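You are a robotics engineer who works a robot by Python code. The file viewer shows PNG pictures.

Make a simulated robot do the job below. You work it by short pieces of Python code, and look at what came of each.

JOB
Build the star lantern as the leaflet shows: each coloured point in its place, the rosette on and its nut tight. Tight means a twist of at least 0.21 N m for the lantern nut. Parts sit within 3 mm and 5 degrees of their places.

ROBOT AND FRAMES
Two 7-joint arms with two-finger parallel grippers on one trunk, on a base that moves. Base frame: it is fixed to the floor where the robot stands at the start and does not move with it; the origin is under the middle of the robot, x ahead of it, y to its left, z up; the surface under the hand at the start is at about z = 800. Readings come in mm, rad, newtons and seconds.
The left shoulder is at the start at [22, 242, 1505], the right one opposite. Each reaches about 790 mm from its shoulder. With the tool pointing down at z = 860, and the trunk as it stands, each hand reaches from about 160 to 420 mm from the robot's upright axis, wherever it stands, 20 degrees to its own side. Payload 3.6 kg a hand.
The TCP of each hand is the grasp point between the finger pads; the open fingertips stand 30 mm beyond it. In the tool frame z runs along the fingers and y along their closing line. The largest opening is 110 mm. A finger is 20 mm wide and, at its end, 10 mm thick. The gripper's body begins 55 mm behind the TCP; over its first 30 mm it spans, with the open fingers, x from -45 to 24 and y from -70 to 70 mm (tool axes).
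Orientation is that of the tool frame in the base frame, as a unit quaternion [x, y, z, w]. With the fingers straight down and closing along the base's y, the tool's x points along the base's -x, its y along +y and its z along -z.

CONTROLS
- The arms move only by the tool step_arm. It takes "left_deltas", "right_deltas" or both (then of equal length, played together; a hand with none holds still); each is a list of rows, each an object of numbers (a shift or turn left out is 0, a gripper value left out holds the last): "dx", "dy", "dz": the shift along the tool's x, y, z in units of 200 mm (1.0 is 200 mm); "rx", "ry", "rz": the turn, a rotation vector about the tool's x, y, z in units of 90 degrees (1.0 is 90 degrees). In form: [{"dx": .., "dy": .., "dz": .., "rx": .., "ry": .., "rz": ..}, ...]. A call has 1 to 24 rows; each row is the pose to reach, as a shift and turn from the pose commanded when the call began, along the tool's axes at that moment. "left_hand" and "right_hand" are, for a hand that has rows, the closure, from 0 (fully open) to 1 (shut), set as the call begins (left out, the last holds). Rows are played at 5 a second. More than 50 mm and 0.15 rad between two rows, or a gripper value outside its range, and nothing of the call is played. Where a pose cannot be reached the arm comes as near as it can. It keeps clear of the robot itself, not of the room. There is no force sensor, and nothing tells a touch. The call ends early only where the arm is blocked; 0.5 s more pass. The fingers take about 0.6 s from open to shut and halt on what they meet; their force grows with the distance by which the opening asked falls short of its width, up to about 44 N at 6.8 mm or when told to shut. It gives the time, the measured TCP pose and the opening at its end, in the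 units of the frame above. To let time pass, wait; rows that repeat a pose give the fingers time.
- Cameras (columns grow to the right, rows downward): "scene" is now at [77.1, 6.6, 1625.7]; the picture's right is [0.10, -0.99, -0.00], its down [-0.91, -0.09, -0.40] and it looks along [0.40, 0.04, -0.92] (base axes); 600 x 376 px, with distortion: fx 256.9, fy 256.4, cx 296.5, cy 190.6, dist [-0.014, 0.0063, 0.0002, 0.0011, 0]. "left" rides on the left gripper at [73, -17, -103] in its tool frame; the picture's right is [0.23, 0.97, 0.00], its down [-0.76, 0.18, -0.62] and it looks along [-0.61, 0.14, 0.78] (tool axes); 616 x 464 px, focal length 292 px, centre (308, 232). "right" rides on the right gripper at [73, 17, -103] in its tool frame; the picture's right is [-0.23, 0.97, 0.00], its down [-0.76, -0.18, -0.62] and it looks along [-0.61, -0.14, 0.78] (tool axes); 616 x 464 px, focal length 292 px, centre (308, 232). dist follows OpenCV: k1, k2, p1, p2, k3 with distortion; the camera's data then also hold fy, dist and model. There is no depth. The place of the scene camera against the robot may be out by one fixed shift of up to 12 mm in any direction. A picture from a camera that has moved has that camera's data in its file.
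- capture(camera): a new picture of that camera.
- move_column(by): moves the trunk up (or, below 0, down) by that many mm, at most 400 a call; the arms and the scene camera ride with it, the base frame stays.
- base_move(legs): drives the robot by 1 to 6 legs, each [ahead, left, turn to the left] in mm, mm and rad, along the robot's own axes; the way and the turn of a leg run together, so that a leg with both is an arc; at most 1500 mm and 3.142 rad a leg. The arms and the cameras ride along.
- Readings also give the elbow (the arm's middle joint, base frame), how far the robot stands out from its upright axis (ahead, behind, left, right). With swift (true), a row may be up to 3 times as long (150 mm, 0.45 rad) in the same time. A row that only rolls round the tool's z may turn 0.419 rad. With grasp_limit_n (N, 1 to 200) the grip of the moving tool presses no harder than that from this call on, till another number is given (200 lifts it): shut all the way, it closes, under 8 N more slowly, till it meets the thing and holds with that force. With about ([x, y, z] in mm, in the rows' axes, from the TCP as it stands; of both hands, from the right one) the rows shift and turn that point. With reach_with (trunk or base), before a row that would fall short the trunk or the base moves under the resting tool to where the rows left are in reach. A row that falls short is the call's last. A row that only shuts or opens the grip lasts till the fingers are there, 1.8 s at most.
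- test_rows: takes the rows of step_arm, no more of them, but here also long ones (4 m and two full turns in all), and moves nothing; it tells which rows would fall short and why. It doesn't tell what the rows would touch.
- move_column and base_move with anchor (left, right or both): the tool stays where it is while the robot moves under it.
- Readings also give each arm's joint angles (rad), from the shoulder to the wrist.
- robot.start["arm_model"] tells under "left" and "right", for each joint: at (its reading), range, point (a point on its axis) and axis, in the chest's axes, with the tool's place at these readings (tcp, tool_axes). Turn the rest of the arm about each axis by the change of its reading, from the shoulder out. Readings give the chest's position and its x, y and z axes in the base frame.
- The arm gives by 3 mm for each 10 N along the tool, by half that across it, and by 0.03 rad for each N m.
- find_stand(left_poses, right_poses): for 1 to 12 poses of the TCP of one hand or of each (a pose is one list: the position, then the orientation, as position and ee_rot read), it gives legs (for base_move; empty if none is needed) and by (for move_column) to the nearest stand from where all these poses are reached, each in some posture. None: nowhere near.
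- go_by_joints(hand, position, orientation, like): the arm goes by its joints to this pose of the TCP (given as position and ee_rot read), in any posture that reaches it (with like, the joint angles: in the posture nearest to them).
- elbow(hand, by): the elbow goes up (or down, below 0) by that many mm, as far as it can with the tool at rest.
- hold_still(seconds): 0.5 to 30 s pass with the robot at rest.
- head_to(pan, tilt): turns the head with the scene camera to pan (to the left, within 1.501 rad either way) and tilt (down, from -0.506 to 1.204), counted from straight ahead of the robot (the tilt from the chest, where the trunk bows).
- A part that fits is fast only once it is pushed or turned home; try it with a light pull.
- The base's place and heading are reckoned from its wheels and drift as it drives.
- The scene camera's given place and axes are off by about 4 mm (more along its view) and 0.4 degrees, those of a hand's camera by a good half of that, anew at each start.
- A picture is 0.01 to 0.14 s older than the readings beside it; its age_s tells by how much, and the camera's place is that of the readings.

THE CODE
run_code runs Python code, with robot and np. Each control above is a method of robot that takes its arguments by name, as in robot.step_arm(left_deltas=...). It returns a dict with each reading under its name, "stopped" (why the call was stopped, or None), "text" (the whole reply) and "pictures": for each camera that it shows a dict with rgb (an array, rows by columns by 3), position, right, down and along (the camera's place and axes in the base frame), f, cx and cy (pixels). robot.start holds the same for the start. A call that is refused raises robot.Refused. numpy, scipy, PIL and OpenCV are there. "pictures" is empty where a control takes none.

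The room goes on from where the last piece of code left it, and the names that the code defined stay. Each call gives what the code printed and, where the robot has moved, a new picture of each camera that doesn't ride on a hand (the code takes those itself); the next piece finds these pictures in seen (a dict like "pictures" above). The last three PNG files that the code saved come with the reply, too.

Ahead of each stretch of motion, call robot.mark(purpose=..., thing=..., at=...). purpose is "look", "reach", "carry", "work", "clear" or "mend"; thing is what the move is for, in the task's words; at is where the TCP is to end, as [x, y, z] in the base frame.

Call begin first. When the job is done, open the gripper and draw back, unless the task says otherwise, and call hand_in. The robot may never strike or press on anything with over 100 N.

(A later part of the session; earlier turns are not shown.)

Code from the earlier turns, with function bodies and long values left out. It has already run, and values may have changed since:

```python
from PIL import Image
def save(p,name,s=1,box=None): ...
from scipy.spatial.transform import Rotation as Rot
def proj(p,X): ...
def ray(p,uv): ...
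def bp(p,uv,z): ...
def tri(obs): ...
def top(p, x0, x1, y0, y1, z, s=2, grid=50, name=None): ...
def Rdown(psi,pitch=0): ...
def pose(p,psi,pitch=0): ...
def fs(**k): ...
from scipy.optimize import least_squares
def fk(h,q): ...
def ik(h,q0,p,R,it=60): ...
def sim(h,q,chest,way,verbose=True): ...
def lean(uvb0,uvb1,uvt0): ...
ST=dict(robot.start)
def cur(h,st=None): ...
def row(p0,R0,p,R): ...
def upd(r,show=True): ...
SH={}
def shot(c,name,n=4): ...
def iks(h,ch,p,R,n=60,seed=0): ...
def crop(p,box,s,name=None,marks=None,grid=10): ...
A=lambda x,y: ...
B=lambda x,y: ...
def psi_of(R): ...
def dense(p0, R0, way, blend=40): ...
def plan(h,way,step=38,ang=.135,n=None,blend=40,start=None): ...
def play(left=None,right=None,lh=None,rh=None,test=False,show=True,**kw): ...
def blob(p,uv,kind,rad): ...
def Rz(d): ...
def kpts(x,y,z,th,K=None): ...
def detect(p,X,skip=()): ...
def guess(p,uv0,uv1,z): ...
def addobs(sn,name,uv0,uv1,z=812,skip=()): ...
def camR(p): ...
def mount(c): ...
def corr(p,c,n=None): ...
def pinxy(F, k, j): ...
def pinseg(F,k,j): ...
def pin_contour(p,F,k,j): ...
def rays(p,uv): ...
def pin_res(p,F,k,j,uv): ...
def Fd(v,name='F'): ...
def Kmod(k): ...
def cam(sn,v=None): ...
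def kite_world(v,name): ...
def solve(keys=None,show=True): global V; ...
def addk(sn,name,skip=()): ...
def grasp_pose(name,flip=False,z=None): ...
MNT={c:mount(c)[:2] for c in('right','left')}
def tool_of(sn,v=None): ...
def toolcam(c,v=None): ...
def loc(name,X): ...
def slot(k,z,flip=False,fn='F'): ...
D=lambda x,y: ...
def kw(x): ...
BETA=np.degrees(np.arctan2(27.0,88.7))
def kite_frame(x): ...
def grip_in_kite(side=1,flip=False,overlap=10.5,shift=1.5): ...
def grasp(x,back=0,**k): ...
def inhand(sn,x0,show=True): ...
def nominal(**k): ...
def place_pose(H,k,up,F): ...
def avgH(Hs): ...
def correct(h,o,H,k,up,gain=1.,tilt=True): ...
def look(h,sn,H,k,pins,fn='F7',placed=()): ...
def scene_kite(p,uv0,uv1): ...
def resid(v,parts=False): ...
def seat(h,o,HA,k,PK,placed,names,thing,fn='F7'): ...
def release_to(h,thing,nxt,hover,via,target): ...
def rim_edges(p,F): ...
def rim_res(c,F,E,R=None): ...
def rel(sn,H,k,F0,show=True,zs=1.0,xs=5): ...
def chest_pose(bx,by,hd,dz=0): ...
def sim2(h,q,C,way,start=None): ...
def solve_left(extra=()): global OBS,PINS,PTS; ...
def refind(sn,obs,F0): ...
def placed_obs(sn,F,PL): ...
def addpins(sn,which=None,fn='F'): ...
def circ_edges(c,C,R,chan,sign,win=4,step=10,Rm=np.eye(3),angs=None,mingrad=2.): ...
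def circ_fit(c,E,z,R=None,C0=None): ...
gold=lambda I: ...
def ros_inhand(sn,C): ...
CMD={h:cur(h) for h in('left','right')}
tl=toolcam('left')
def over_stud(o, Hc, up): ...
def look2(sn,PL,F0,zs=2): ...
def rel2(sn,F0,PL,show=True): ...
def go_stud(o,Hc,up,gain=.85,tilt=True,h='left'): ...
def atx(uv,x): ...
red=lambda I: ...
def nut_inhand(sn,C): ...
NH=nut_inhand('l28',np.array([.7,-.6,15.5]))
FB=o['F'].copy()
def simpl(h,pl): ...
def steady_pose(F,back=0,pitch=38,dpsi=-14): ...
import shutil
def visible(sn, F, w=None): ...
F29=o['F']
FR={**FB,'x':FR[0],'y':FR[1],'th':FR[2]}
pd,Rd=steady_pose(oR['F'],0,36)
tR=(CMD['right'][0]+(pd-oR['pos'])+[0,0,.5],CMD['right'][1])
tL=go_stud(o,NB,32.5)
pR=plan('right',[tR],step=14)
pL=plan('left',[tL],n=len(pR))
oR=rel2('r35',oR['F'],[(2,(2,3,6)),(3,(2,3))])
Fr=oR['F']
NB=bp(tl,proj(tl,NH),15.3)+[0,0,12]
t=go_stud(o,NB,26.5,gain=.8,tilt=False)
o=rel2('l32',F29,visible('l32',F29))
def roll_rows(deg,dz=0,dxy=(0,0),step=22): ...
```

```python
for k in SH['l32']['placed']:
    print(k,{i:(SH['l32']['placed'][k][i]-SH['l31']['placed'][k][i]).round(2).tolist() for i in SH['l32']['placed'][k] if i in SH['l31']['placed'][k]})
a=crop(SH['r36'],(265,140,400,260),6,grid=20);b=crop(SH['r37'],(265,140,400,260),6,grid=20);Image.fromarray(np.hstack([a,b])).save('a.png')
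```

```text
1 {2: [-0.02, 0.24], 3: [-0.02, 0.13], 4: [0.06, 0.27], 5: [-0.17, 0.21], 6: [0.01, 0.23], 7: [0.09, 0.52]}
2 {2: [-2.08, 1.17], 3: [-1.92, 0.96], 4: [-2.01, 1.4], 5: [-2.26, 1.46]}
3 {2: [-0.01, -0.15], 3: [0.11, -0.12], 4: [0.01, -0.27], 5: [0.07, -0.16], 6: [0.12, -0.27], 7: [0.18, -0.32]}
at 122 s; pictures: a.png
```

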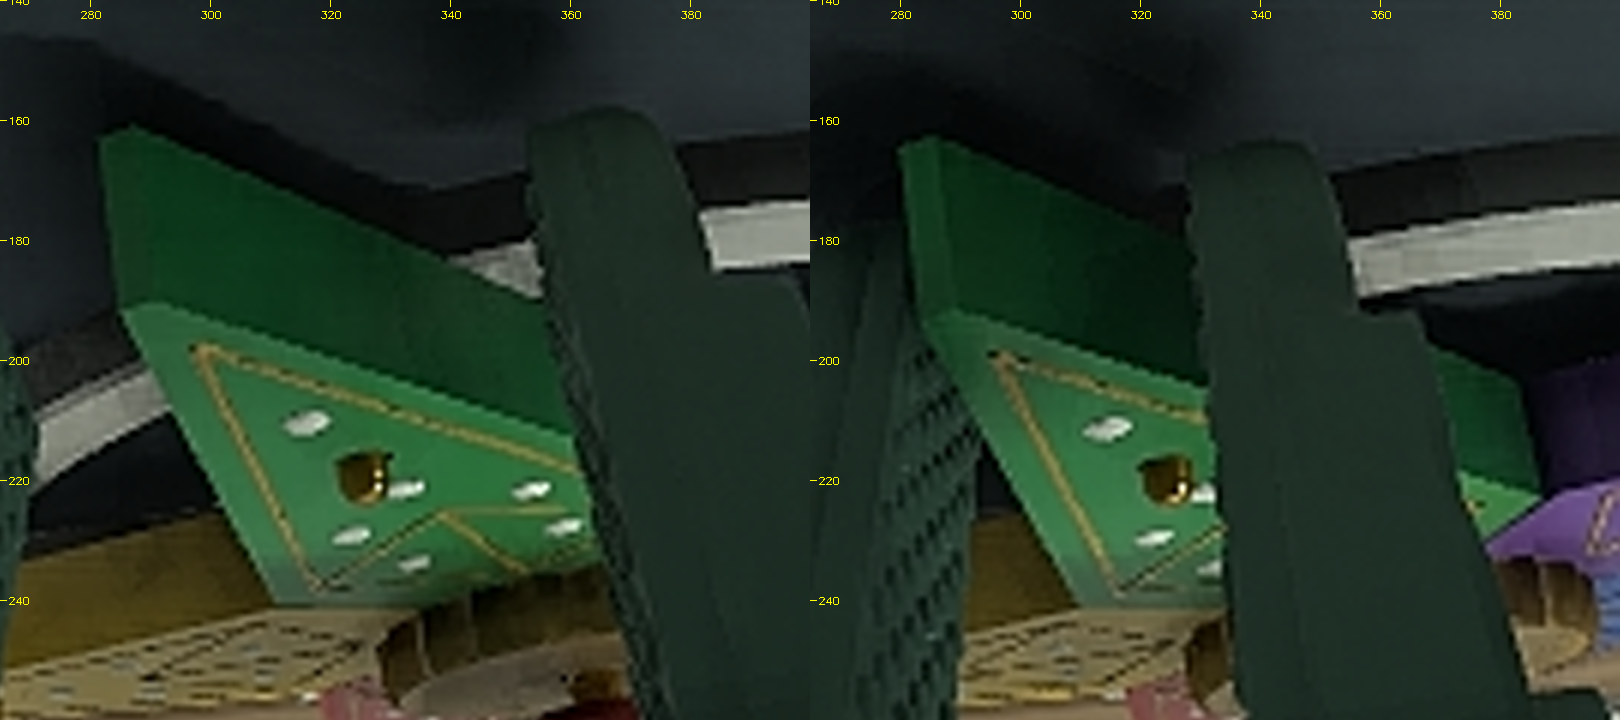

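```python
def roll(deg,dz=0,dxy=(0,0),lh=None,step=22,**kw):
    rows=roll_rows(deg,dz,dxy,step);a=dict(left_deltas=rows)
    if lh is not None:a['left_hand']=float(lh)
    r=upd(robot.step_arm(**a,**kw),False);p0,R0=CMD['left']
    CMD['left']=(p0+R0@[dxy[0],dxy[1],dz],R0@Rz(deg))
    extra=[l for l in r['text'].split('\n') if l.split(':')[0] not in robot.start];p,R=cur('left')
    print('roll',deg,'stopped',r['stopped'],extra,'t',ST['t'],p,'err',(p-CMD['left'][0]).round(1),np.degrees(Rot.from_matrix(R@CMD['left'][1].T).as_rotvec()).round(2),'w',ST['left_gripper_width'],ST['left_joint angles'])
def star(sn,F0=None,skipgreen=True):
    shot('left',sn);F0=F0 or FS;PLv=[(k,s) for k,s in visible(sn,F0) if not(skipgreen and k==2)]
    o=rel2(sn,F0,PLv,show=False);F=o['F'];A=o['R'].T@(np.array([F['x'],F['y'],F['z']+34])-o['pos'])
    ang=psi_of(o['R'])-F['th'];lag=(ang-psi_of(CMD['left'][1])+FS['th']+180)%360-180
    e=o['pos']+o['R']@NB-[F['x'],F['y'],F['z']]
    print(sn,'n',sum(len(d) for d in SH[sn]['placed'].values()),'axis in tool',A.round(2),'nut underside %.2f'%e[2],'frame',np.round([F['x'],F['y'],F['z'],F['th']],2),'hand-vs-star minus cmd %.2f'%lag,'tool-cmd',(o['pos']-CMD['left'][0]).round(1))
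    o['A']=A;o['e']=e;o['lag']=lag;return o
FS={**FB,'x':412.8,'y':-163.6,'z':814.6,'th':-4.3}
o=star('l33')
robot.mark(purpose='work',thing='lantern nut',at=list(CMD['left'][0]+[0,0,-2]))
try: roll(160,2.0,grasp_limit_n=22)
except robot.Refused as ex: print(ex)
o=star('l34');crop(SH['l34'],(250,130,370,240),8,'b.png');
```

```text
l33 n 12 axis in tool [ 1.78 -0.02 21.31] nut underside 28.01 frame [ 413.99 -164.21  815.13   -4.21] hand-vs-star minus cmd 0.22 tool-cmd [ 0.7 -0.6  3.8]
roll 160 stopped None ["left joints allow a turn about the tool's z of: [2.967, -3.491]"] t 124.2 [ 410.  -165.2  868.2] err [-4.8 -2.2  3.5] [-0.2   0.51  0.3 ] w 28.6 [1.36, -0.056, -1.569, 1.216, 1.792, -1.765, 0.03]
l34 n 17 axis in tool [ 0.92 -0.86 21.03] nut underside 27.73 frame [ 411.51 -162.81  815.22   -3.78] hand-vs-star minus cmd -0.21 tool-cmd [-3.2 -0.9  5.6]
at 124 s; pictures: scene, a.png, b.png
```

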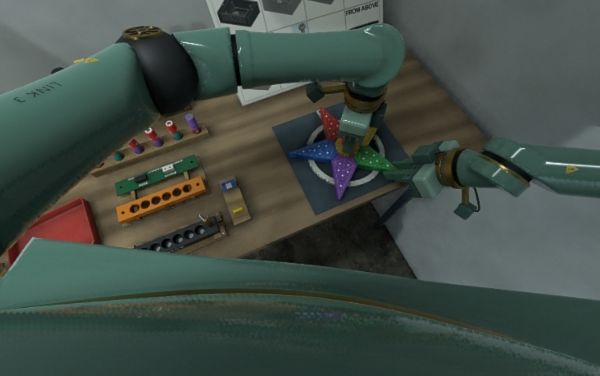

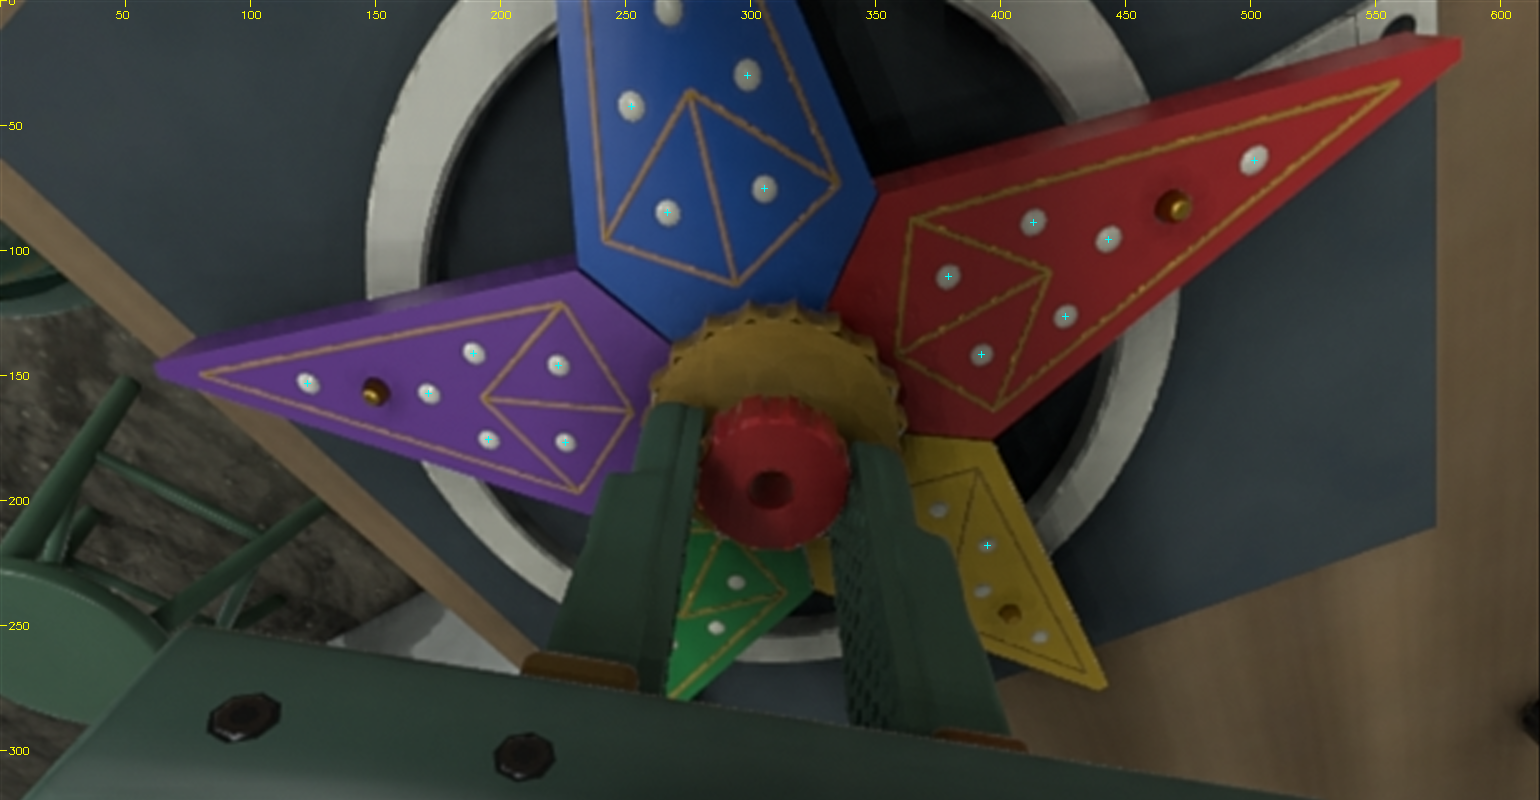

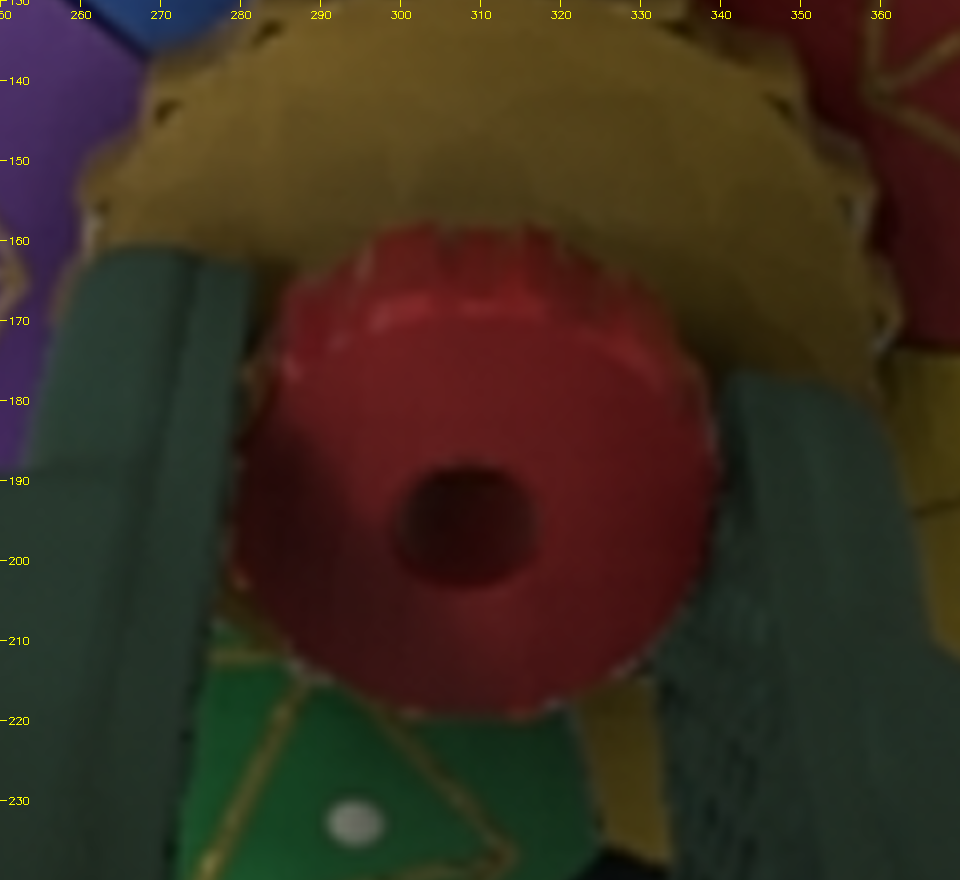

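```python
def roll_to(deg,S,z,e=(0,0),lh=None,step=22,fast=3,**kw):
    # roll about the stud at S; the nut's centre is at e in the tool; any offset is taken out over the first rows
    p0,R0=CMD['left'];n=int(np.ceil(abs(deg)/step+1));w=np.ones(n)
    if n>2:w[0]=w[-1]=.5
    f=np.cumsum(w)/w.sum();rows=[];E=np.array([e[0],e[1],0.]);off=(p0+R0@E)[:2]-S
    for i,s in enumerate(f):
        R=R0@Rz(deg*s);p=np.r_[S+off*max(0,1-(i+1)/min(fast,n))-(R@E)[:2],p0[2]+(z-p0[2])*s];d=R0.T@(p-p0)/200
        rows.append(dict(dx=float(d[0]),dy=float(d[1]),dz=float(d[2]),rz=float(deg*s/90)))
    a=dict(left_deltas=rows)
    if lh is not None:a['left_hand']=float(lh)
    r=upd(robot.step_arm(**a,**kw),False);CMD['left']=(p,R)
    extra=[l for l in r['text'].split('\n') if l.split(':')[0] not in robot.start];p,R=cur('left')
    print('roll',deg,'stopped',r['stopped'],extra,'t',ST['t'],p,'err',(p-CMD['left'][0]).round(1),np.degrees(Rot.from_matrix(R@CMD['left'][1].T).as_rotvec()).round(2),'w',ST['left_gripper_width'],ST['left_joint angles'])
def nutpx(sn):
    tl=toolcam('left');tl['rgb']=SH[sn]['rgb'];b=blob(tl,(308.5,195),'hole',9);return None if b is None else b[0].round(2)
SS=np.array([412.9,-164.0]);print(CMD['left'][0])
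roll_to(160,SS,CMD['left'][0][2]-.3,e=(1.3,0),grasp_limit_n=22)
o=star('l35');print([nutpx(s) for s in('l28','l31','l34','l35')]);crop(SH['l35'],(250,130,370,240),8,'b.png');shot('right','r38')
a=crop(SH['r37'],(200,140,480,290),3,grid=20);b=crop(SH['r38'],(200,140,480,290),3,grid=20);Image.fromarray(np.hstack([a,b])).save('c.png')
```

```text
[ 414.78920386 -162.96099728  864.68920707]
roll 160 stopped None ["left joints allow a turn about the tool's z of: [0.175, -6.283]"] t 126.4 [ 415.3 -161.7  867.3] err [1.8 1.2 2.9] [ 0.17 -0.08  0.16] w 28.6 [1.262, -0.059, -1.426, 1.218, 1.716, -1.913, -2.735]
l35 n 14 axis in tool [ 0.63 -0.3  20.2 ] nut underside 26.90 frame [ 415.23 -163.79  814.5    -3.97] hand-vs-star minus cmd -0.15 tool-cmd [ 1.7 -0.3  4.3]
[array([308.91, 193.46]), array([309.06, 194.25]), array([299.78, 199.26]), array([308.71, 196.1 ])]
at 126 s; pictures: scene, a.png, b.png, c.png
```

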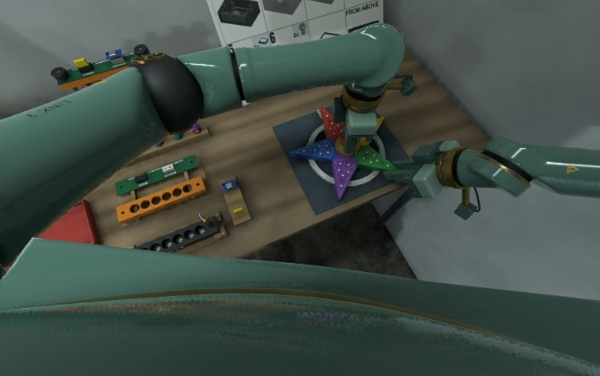

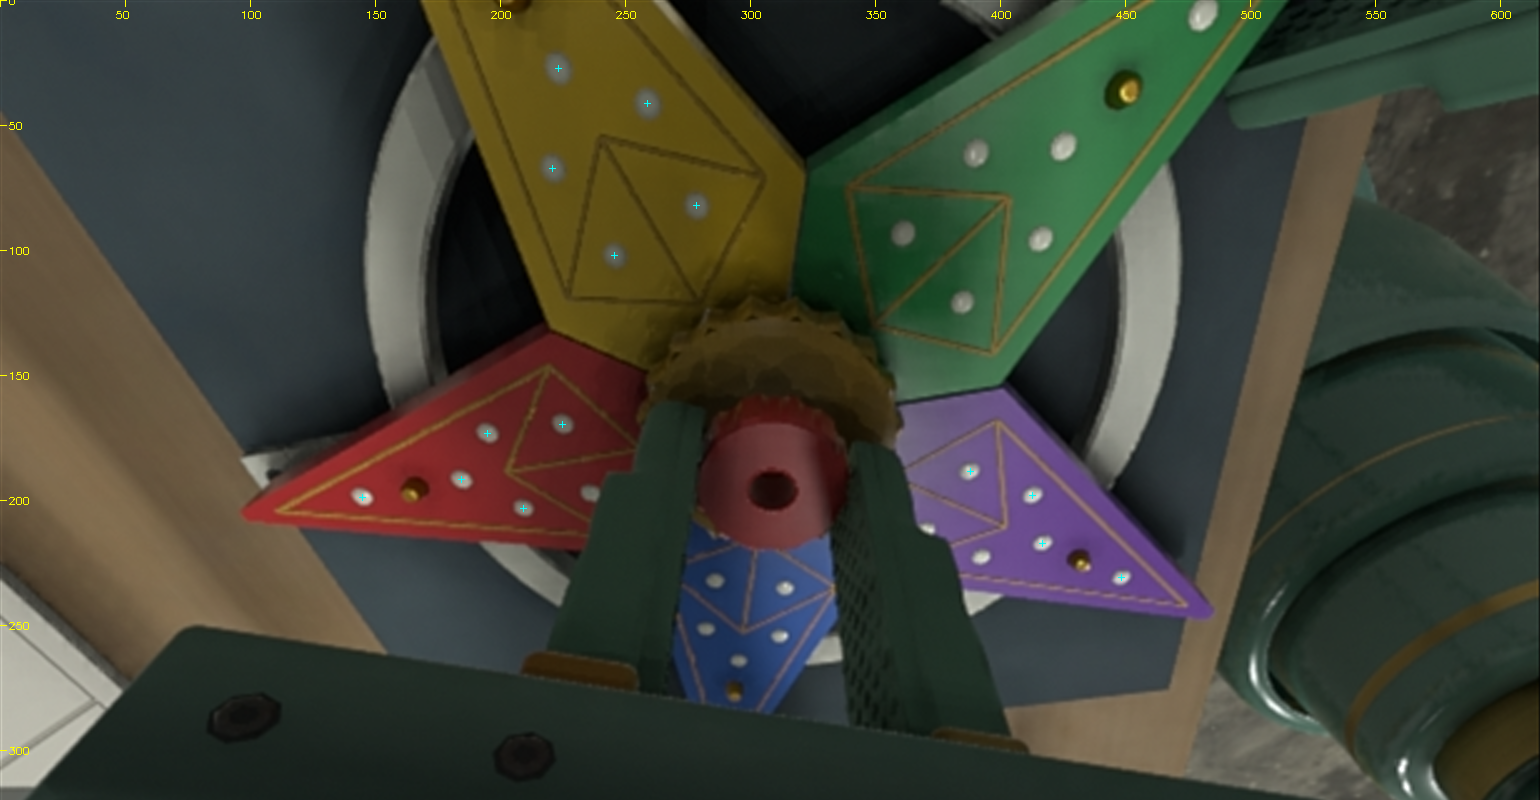

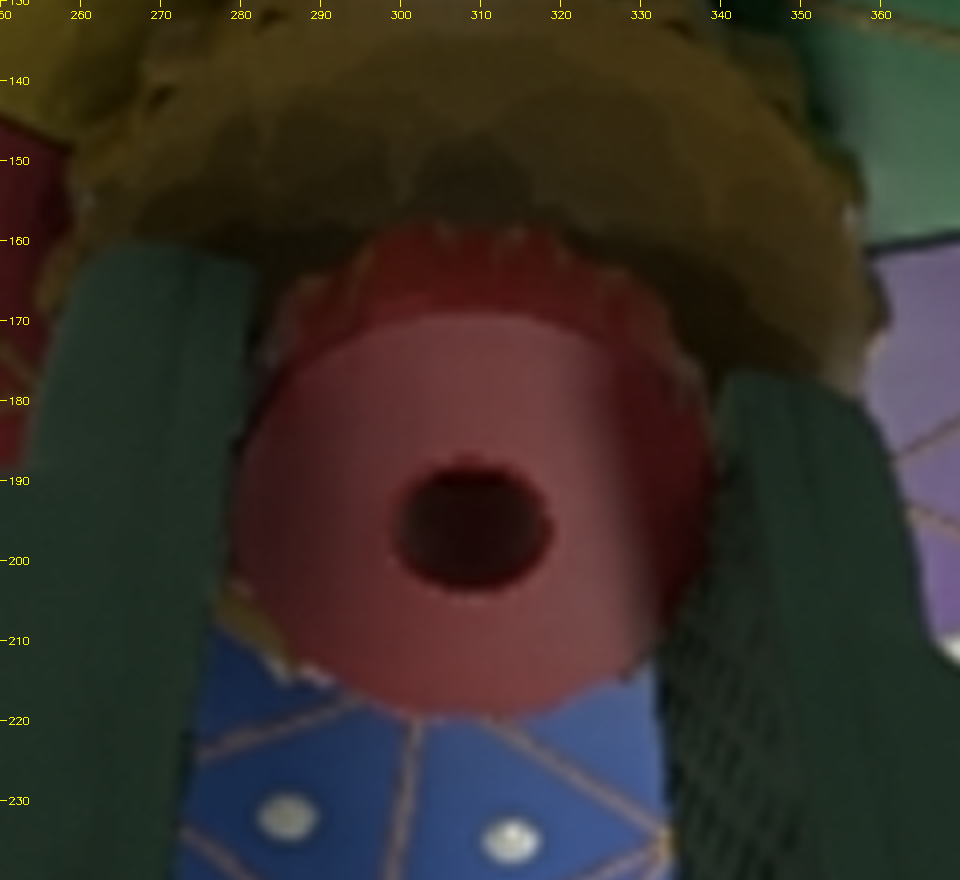

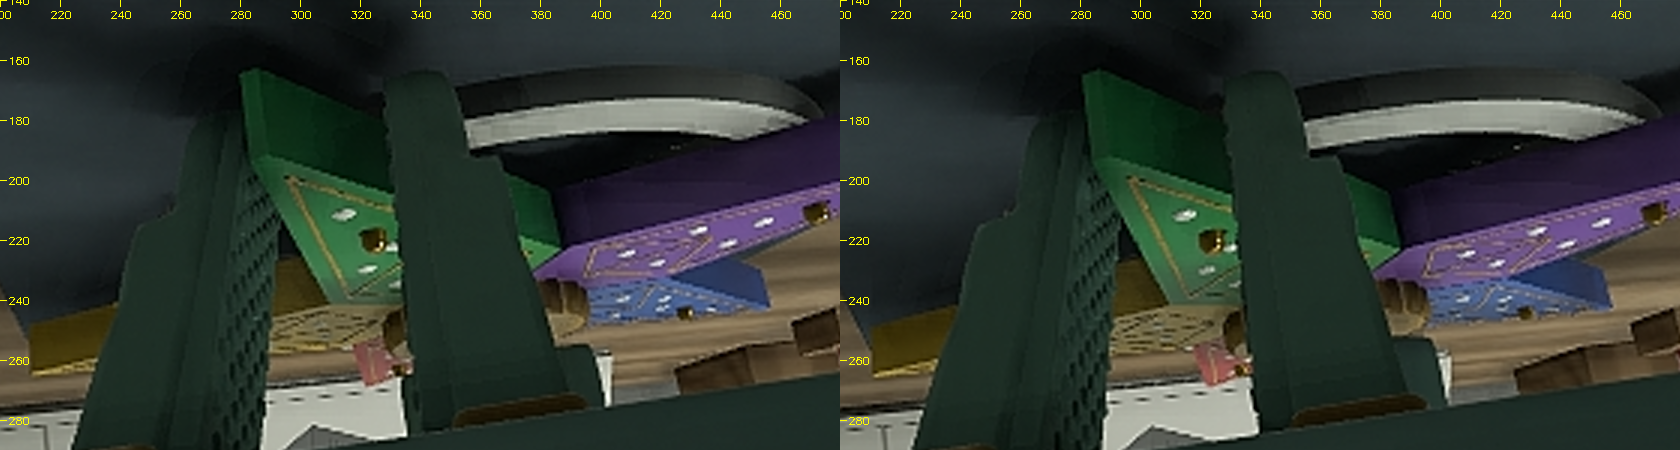

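```python
SS=np.array([413.6,-163.8]);p0,R0=CMD['left']
robot.mark(purpose='work',thing='lantern nut',at=[*SS,p0[2]])
play(left=[(p0+[.8,0,2.0],R0)],lh=0.62,show=False)
o=star('l36')
roll_to(-322,SS,p0[2]+2.3,step=23.5)
o=star('l37');print(nutpx('l37'));crop(SH['l37'],(250,130,370,240),8,'b.png');
```

```text
NOTE ["left joints allow a turn about the tool's z of: [0.175, -6.283]"]
l36 n 14 axis in tool [-0.31  0.19 18.97] nut underside 25.67 frame [ 415.27 -163.1   814.49   -3.73] hand-vs-star minus cmd -0.47 tool-cmd [ 0.9 -0.6  1.1]
roll -322 stopped None ["left joints allow a turn about the tool's z of: [5.76, -0.698]"] t 130.8 [ 414.3 -165.2  865. ] err [ 0.7 -1.4 -1.7] [0.09 0.13 0.24] w 41.5 [1.525, -0.079, -1.813, 1.206, 1.932, -1.538, 2.793]
l37 n 12 axis in tool [-0.5   1.02 18.36] nut underside 25.07 frame [ 414.63 -165.3   815.68   -3.92] hand-vs-star minus cmd -0.15 tool-cmd [ 1.  -2.6  1.4]
[310.47 200.54]
at 131 s; pictures: scene, a.png, b.png
```

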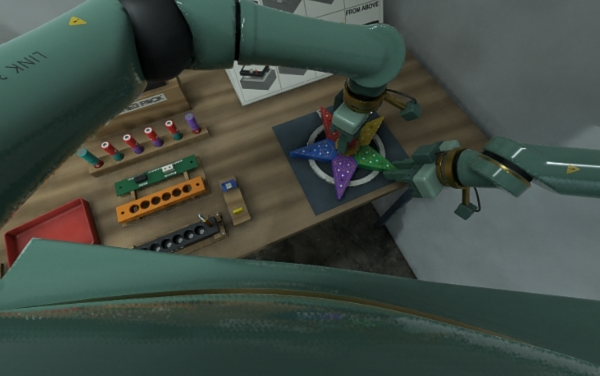

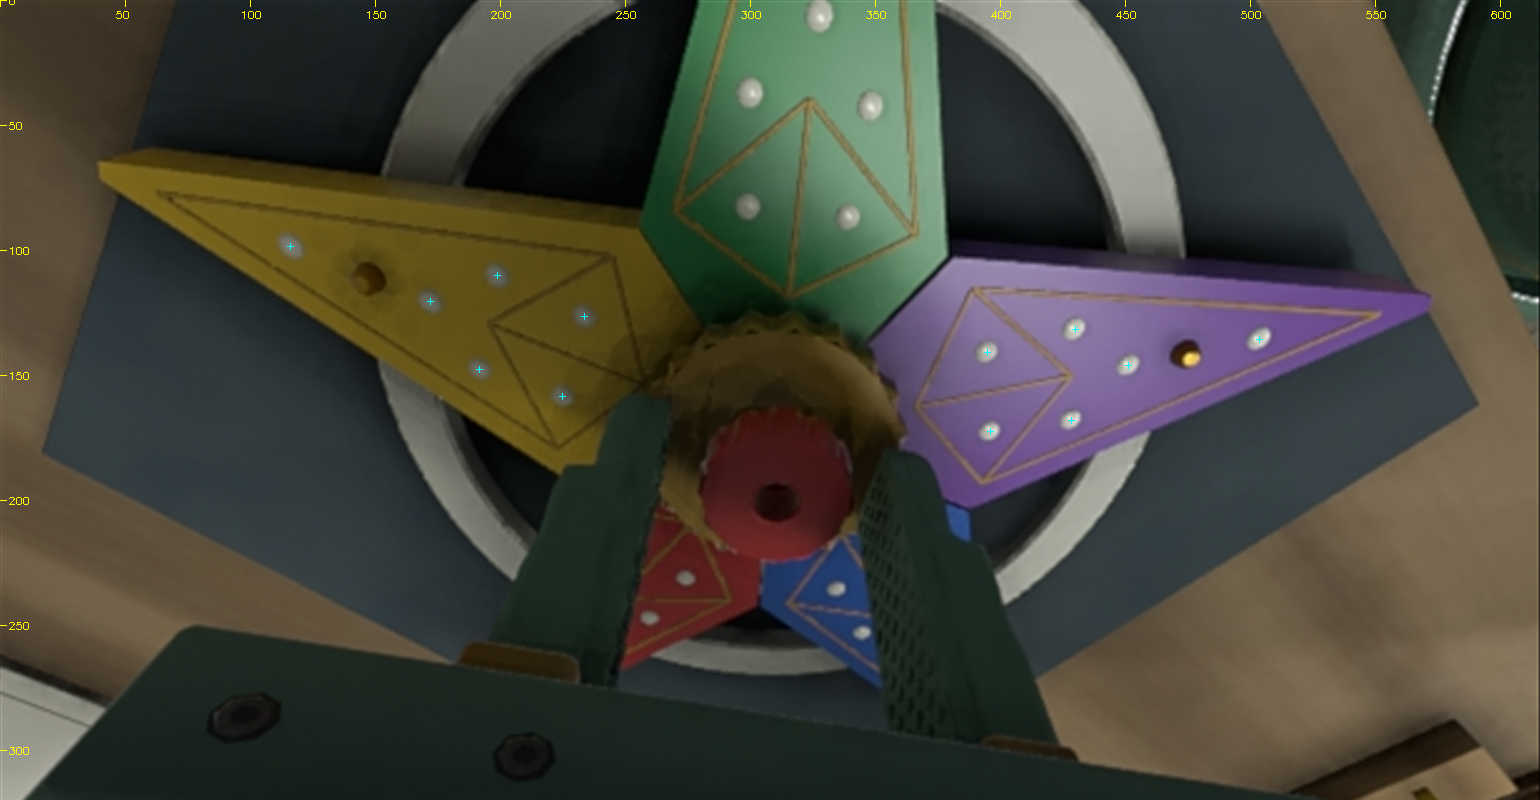

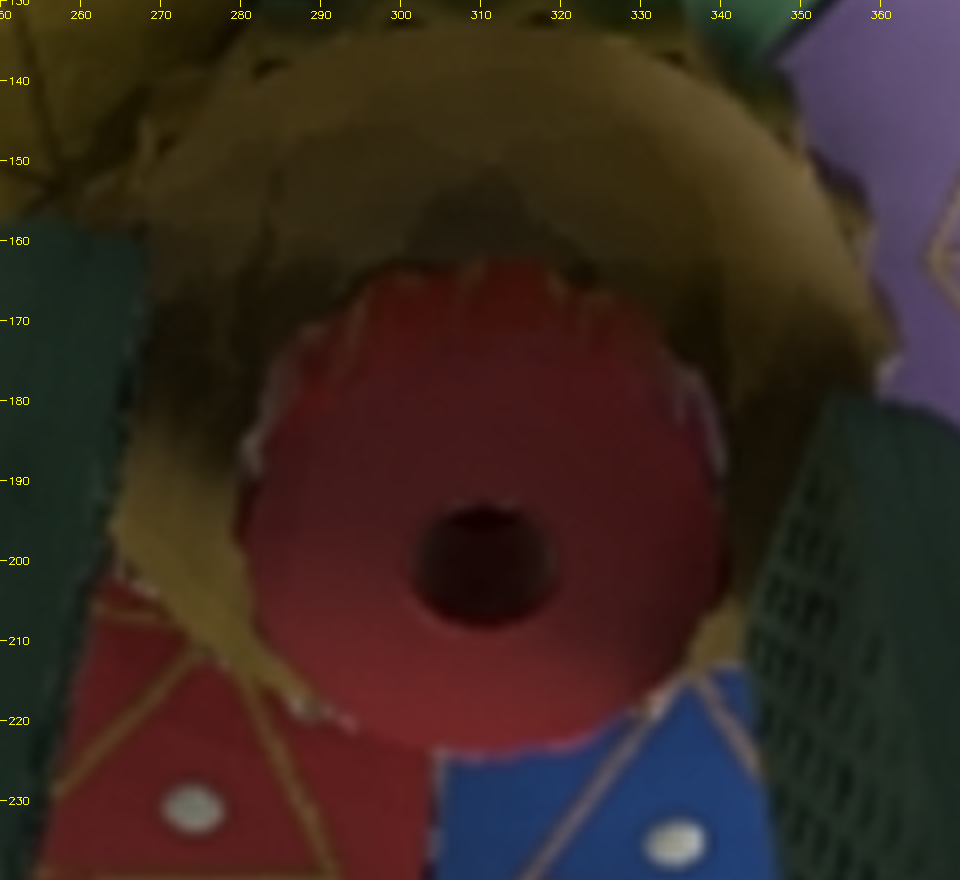

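```python
def nut_top(sn,o):
    tl=toolcam('left');tl['rgb']=SH[sn]['rgb'];F=o['F']
    ax=lambda h:o['R'].T@(np.array([F['x'],F['y'],F['z']+h])-o['pos'])
    C=ax(NT[0]);g=lambda I:I[...,0]
    for it in range(2):
        E=circ_edges(tl,C,4.15,g,1,win=4,step=15,mingrad=.8);x,e=circ_fit(tl,E,C[2]);C=np.array([x[0],x[1],C[2]])
    u=proj(tl,C);s=least_squares(lambda h:proj(tl,ax(h[0]))-u,[NT[0]]);print('   nut top %.2f'%s.x[0],'px',u.round(2),'res',s.fun.round(2),'r %.2f e %.2f'%(x[2],e),'in tool z %.2f'%ax(s.x[0])[2]);return s.x[0]
NT=[39.]
nut_top('l37',o)
SS=np.array([413.6,-162.3]);p0,R0=CMD['left']
play(left=[(np.r_[SS,p0[2]+1.2],R0)],lh=1,grasp_limit_n=22)
o=star('l38');nut_top('l38',o)
roll_to(322,SS,CMD['left'][0][2]-1.7,step=23.5,grasp_limit_n=22)
o=star('l39');nut_top('l39',o);crop(SH['l39'],(250,130,370,240),8,'b.png');
```

```text
nut top 40.72 px [310.48 201.14] res [ 0.68 -0.01] r 4.30 e 0.08 in tool z 11.65
NOTE ["left joints allow a turn about the tool's z of: [5.76, -0.698]"]
left t 131.7 [ 413.6 -162.7  865.6] psi 24.24 err [ 0.  -0.4 -2.3] [0.07 0.24 0.24] w 28.7 q [ 1.53 -0.07 -1.81  1.22  1.93 -1.54  2.8 ] elb [485.8, 106.1, 1138.8] chest [108.9, 130.8, 1202.0]
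l38 n 12 axis in tool [-0.45 -0.06 19.3 ] nut underside 26.01 frame [ 414.1  -163.91  813.74   -3.58] hand-vs-star minus cmd -0.47 tool-cmd [ 0.1 -1.7 -0.8]
   nut top 40.72 px [307.87 199.52] res [ 1.09 -0.01] r 4.24 e 0.20 in tool z 12.58
roll 322 stopped None ["left joints allow a turn about the tool's z of: [0.175, -6.283]"] t 135.1 [ 415.4 -163.4  866.2] err [ 1.8 -1.1  0. ] [ 0.17 -0.08  0.1 ] w 28.6 [1.248, -0.061, -1.407, 1.216, 1.698, -1.923, -2.74]
l39 n 15 axis in tool [-0.88 -0.39 18.67] nut underside 25.37 frame [ 416.52 -161.89  813.86   -4.  ] hand-vs-star minus cmd -0.16 tool-cmd [ 2.  -0.2  0.3]
   nut top 39.40 px [308.34 199.41] res [-0.33 -0.  ] r 4.42 e 0.09 in tool z 13.27
at 135 s; pictures: scene, a.png, b.png
```

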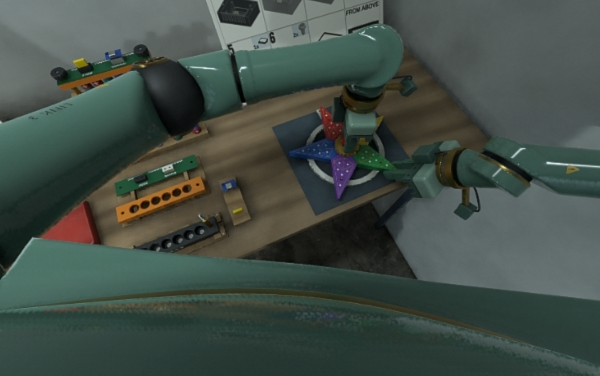

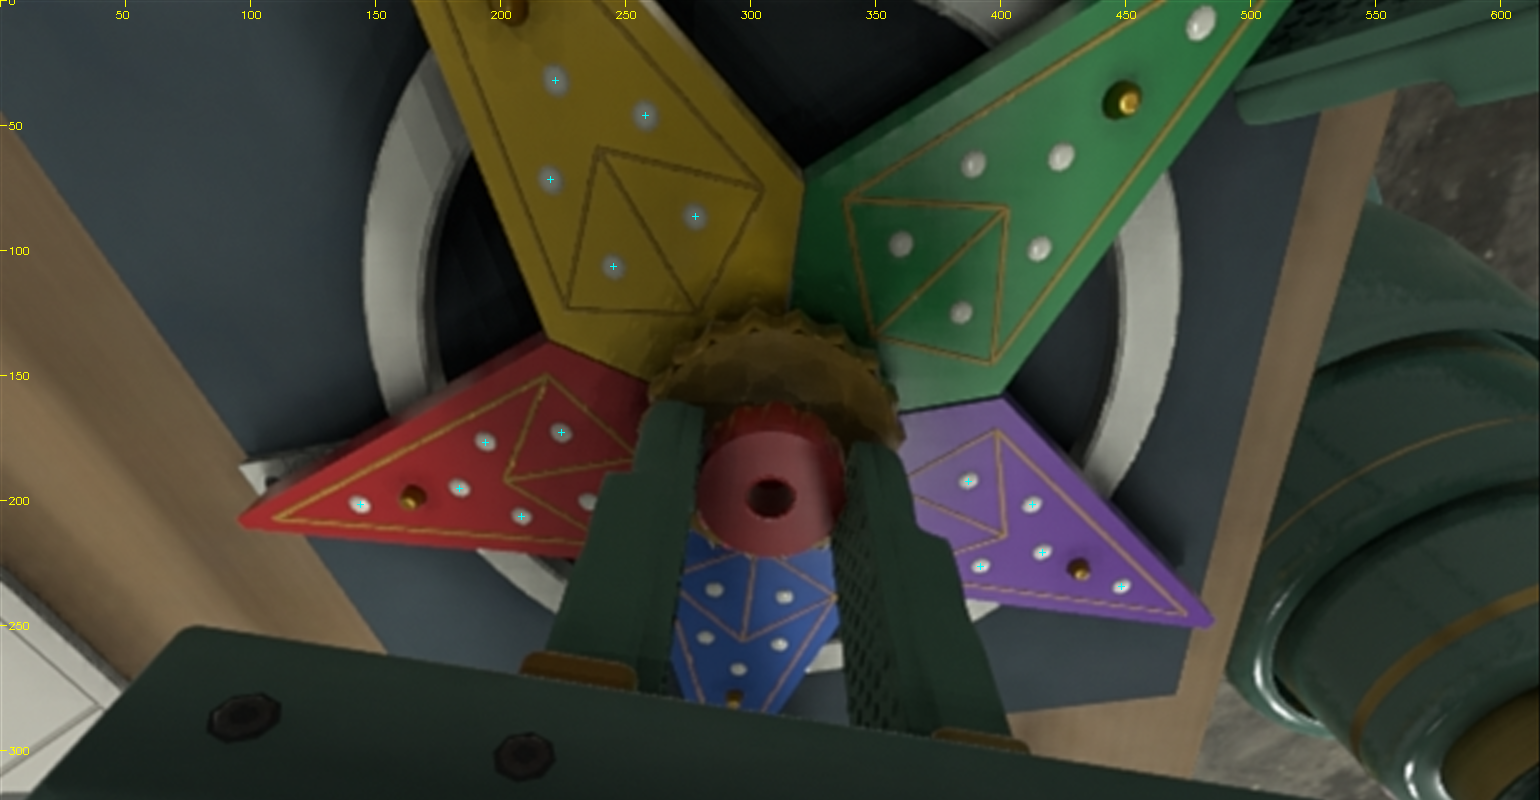

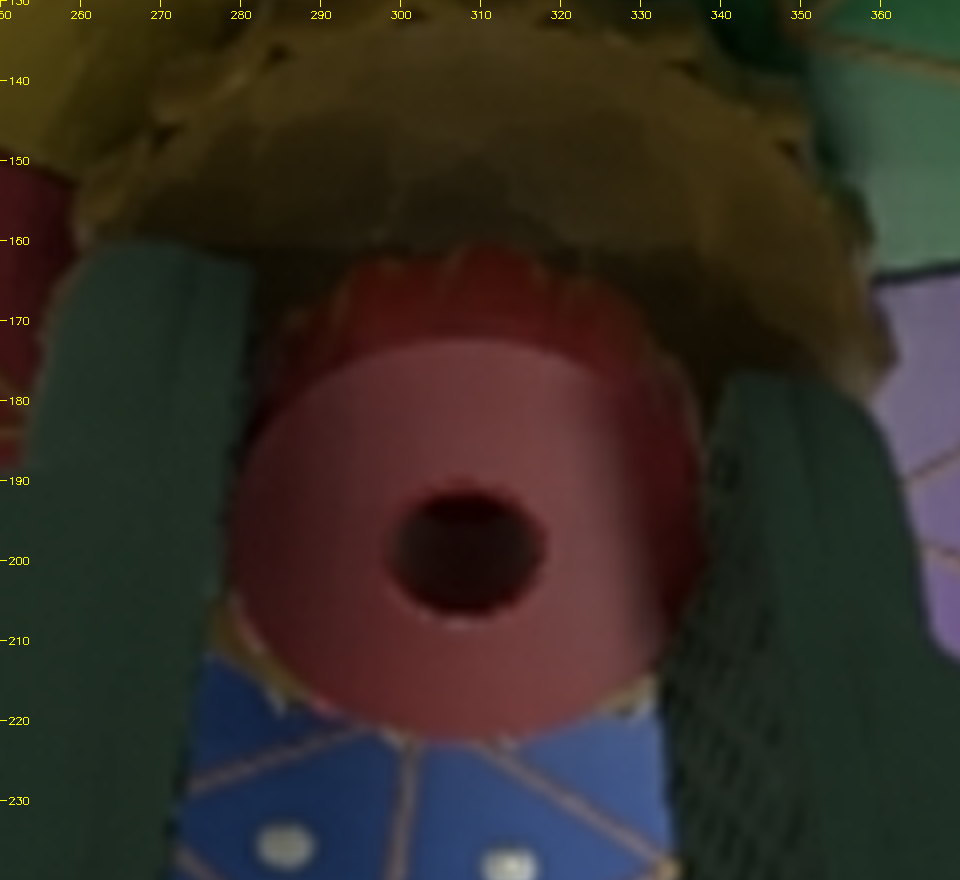

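```python
def restar(sn):
    o=rel2(sn,FS,[(k,s) for k,s in visible(sn,FS) if k!=2],show=False);return o
for sn in('l33','l37','l38','l35','l36','l39'):
    print(sn,end='');nut_top(sn,restar(sn))
a=crop(SH['l35'],(240,110,380,240),6);b=crop(SH['l39'],(240,110,380,240),6);Image.fromarray(np.hstack([a,b])).save('a.png')
shot('right','r39');a=crop(SH['r38'],(200,140,480,290),3,grid=20);b=crop(SH['r39'],(200,140,480,290),3,grid=20);Image.fromarray(np.hstack([a,b])).save('c.png')
s=shot('scene','s39');crop(s,(300,90,400,190),10,'b.png');
```

```text
l33   nut top 41.87 px [309.07 194.74] res [ 1.03 -0.01] r 4.39 e 0.14 in tool z 13.44
l37   nut top 40.72 px [310.48 201.14] res [ 0.68 -0.01] r 4.30 e 0.08 in tool z 11.65
l38   nut top 40.72 px [307.87 199.52] res [ 1.09 -0.01] r 4.24 e 0.20 in tool z 12.58
l35   nut top 40.47 px [309.14 196.32] res [-0.22 -0.  ] r 4.50 e 0.10 in tool z 13.73
l36   nut top 40.66 px [309.43 199.75] res [0.06 0.  ] r 4.44 e 0.07 in tool z 12.31
l39   nut top 39.40 px [308.34 199.41] res [-0.33 -0.  ] r 4.42 e 0.09 in tool z 13.27
at 135 s; pictures: a.png, c.png, b.png
```

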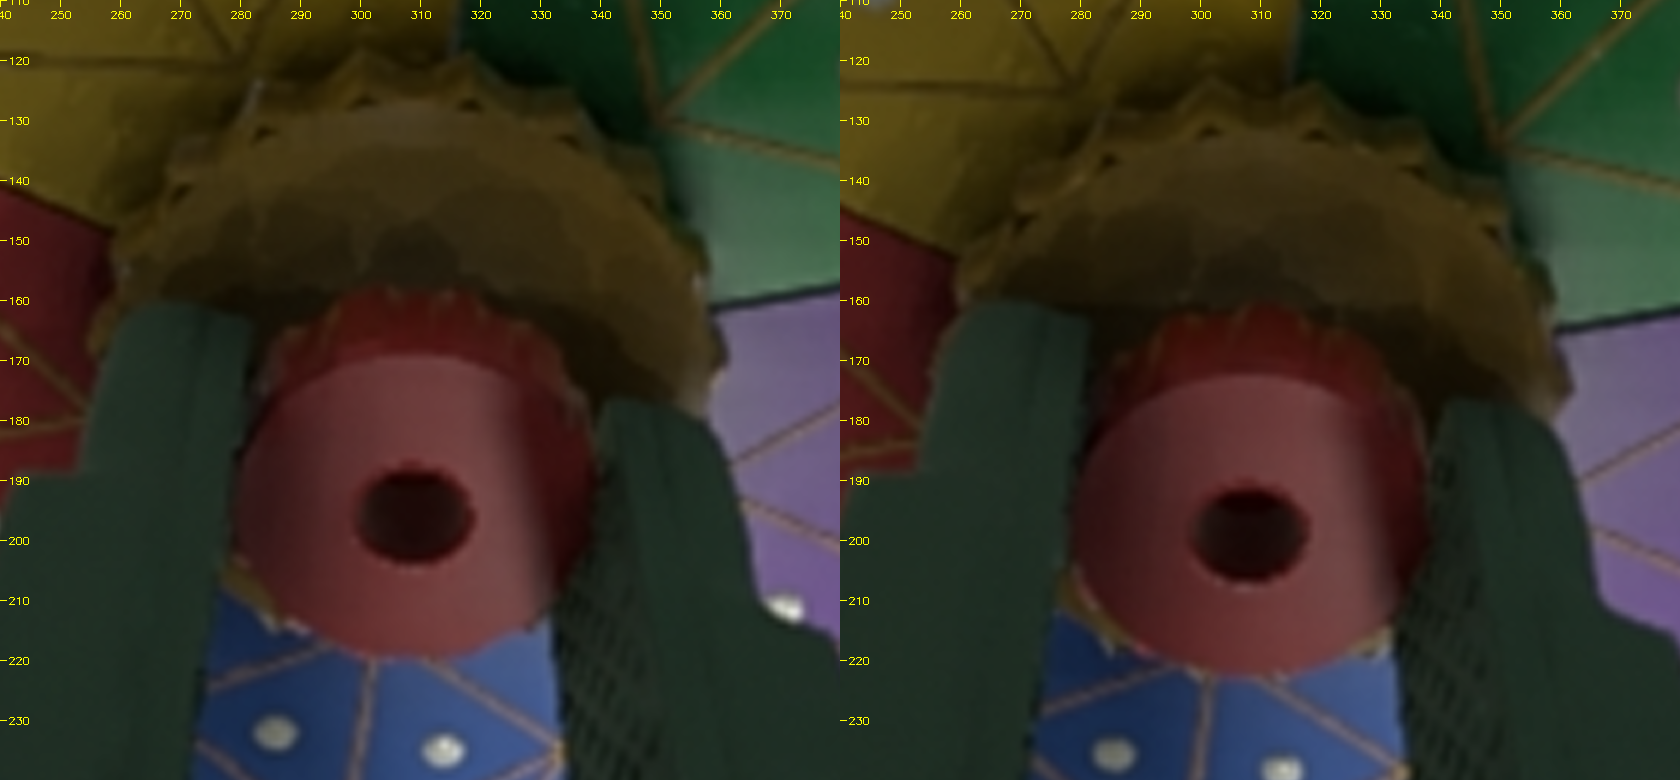

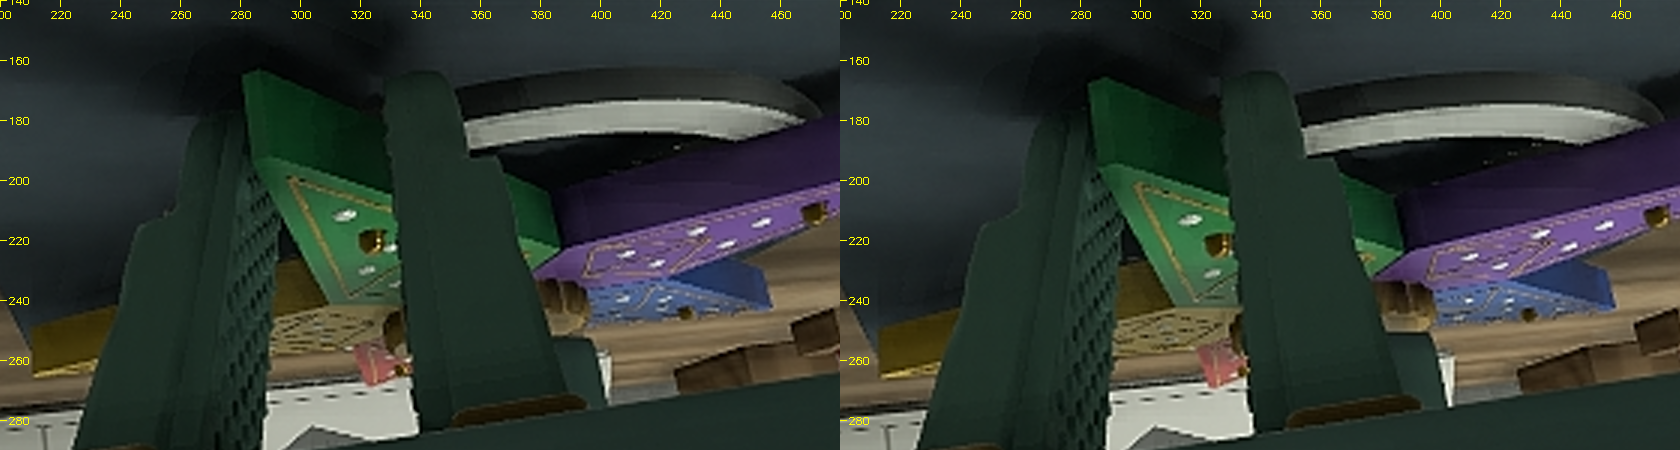

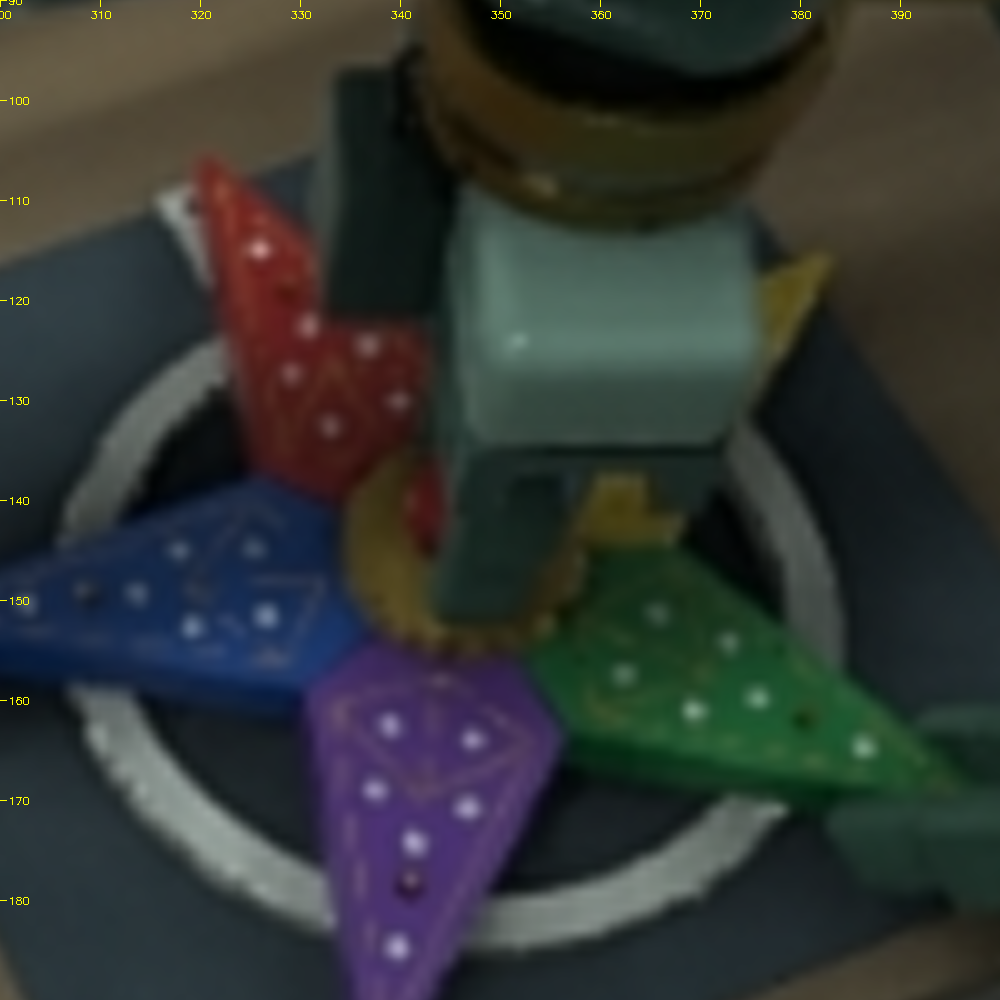

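```python
print(ST['right_gripper_width'])
def ang_err(n=1):
    p,R=cur('left');c=camR(SH[LAST[0]])@MNT['left'][0].T
    return np.degrees(Rot.from_matrix(R@CMD['left'][1].T).as_rotvec())[2],np.degrees(Rot.from_matrix(c@CMD['left'][1].T).as_rotvec())[2]
LAST=['l39'];LOG=[]
def measure(sn):
    global FS
    o=star(sn);LAST[0]=sn;h=nut_top(sn,o);NT[0]=h;o['h']=h;FS={**FS,'x':o['F']['x'],'y':o['F']['y']}
    o['ae']=ang_err();print('   angle err (reading, camera)',np.round(o['ae'],2));LOG.append((sn,o));return o
def stroke(tag,F,deg=322,rh=None,ztop=13.6):
    global SS
    p0,R0=CMD['left']
    robot.mark(purpose='work',thing='lantern nut',at=[*SS,p0[2]])
    if rh is None: play(left=[(p0+[0,0,.8],R0)],lh=0.64,show=False)
    else: play(left=[(p0+[0,0,.8],R0)],right=[CMD['right']],lh=0.64,rh=rh)
    roll_to(-deg,SS,p0[2]+.8,step=23.5)
    o=measure(tag+'a');d=o['R']@np.r_[o['A'][:2]-[-.3,-.3],0];p0,R0=CMD['left']
    zt=(o['R'].T@(np.array([o['F']['x'],o['F']['y'],o['F']['z']+o['h']])-o['pos']))[2]
    SS=SS+.7*d[:2];dz=np.clip(ztop-zt,-1.5,1.5)*.8;print('   SS',SS.round(2),'dz',round(dz,2))
    play(left=[(np.r_[SS,p0[2]+dz],R0)],lh=1,grasp_limit_n=F,show=False)
    shot('left',tag+'b')
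    roll_to(deg,SS,CMD['left'][0][2]-1.25*deg/360-.5,step=23.5,grasp_limit_n=F)
    o=measure(tag+'c')
    a=crop(SH[tag+'b'],(260,145,360,235),7);b=crop(SH[tag+'c'],(260,145,360,235),7);Image.fromarray(np.hstack([a,b])).save('b.png');return o
NT[0]=39.4;SS=SS+[.5,.3]
o=stroke('t3',14,rh=1-(ST['right_gripper_width']+1.8)/110)
```

```text
19.7
NOTE ["left joints allow a turn about the tool's z of: [0.175, -6.283]", "right joints allow a turn about the tool's z of: [6.283, -0.698]"]
left t 135.6 [ 412.6 -162.9  867.1] psi 62.01 err [-1.  -0.6  0.1] [0.12 0.01 0.01] w 39.7 q [ 1.25 -0.06 -1.41  1.23  1.7  -1.92 -2.74] elb [464.9, 122.6, 1064.8] chest [108.9, 130.9, 1202.0]
right t 135.6 [ 304.5 -224.5  838.9] psi 17.93 err [-0.3 -0.1  1.2] [ 0.02 -0.21  0.21] w 21.6 q [ 1.43  1.04 -2.01  2.11 -2.63  0.59 -2.69] elb [-17.6, -385.5, 1140.3] chest [108.9, 130.9, 1202.0]
roll -322 stopped None ["left joints allow a turn about the tool's z of: [5.76, -0.698]"] t 139.0 [ 413.6 -162.9  867.5] err [-0.5 -0.9  0.5] [ 0.03 -0.12  0.49] w 39.7 [1.536, -0.073, -1.824, 1.225, 1.936, -1.532, 2.808]
t3a n 12 axis in tool [-2.28 -1.48 19.95] nut underside 26.64 frame [ 415.06 -162.87  815.24   -3.78] hand-vs-star minus cmd -0.08 tool-cmd [-1.7 -0.5  2.2]
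   nut top 39.50 px [304.18 200.03] res [1.02 0.02] r 4.21 e 0.10 in tool z 14.45
   angle err (reading, camera) [0.49 0.43]
   SS [ 415.7  -162.18] dz -0.68
NOTE ["left joints allow a turn about the tool's z of: [5.76, -0.698]"]
roll 322 stopped None ["left joints allow a turn about the tool's z of: [0.175, -6.283]"] t 143.6 [ 416.3 -162.7  864.1] err [ 0.6 -0.5 -0.6] [-0.08 -0.1  -0.25] w 29.5 [1.237, -0.058, -1.403, 1.215, 1.686, -1.92, -2.756]
t3c n 15 axis in tool [ 0.3  -0.53 17.77] nut underside 24.47 frame [ 417.84 -163.17  813.34   -4.84] hand-vs-star minus cmd 0.29 tool-cmd [ 1.7 -0.4  0.4]
   nut top 38.23 px [308.81 196.97] res [-0.52 -0.01] r 4.49 e 0.12 in tool z 13.54
   angle err (reading, camera) [-0.25 -0.25]
at 144 s; pictures: scene, a.png, b.png
```

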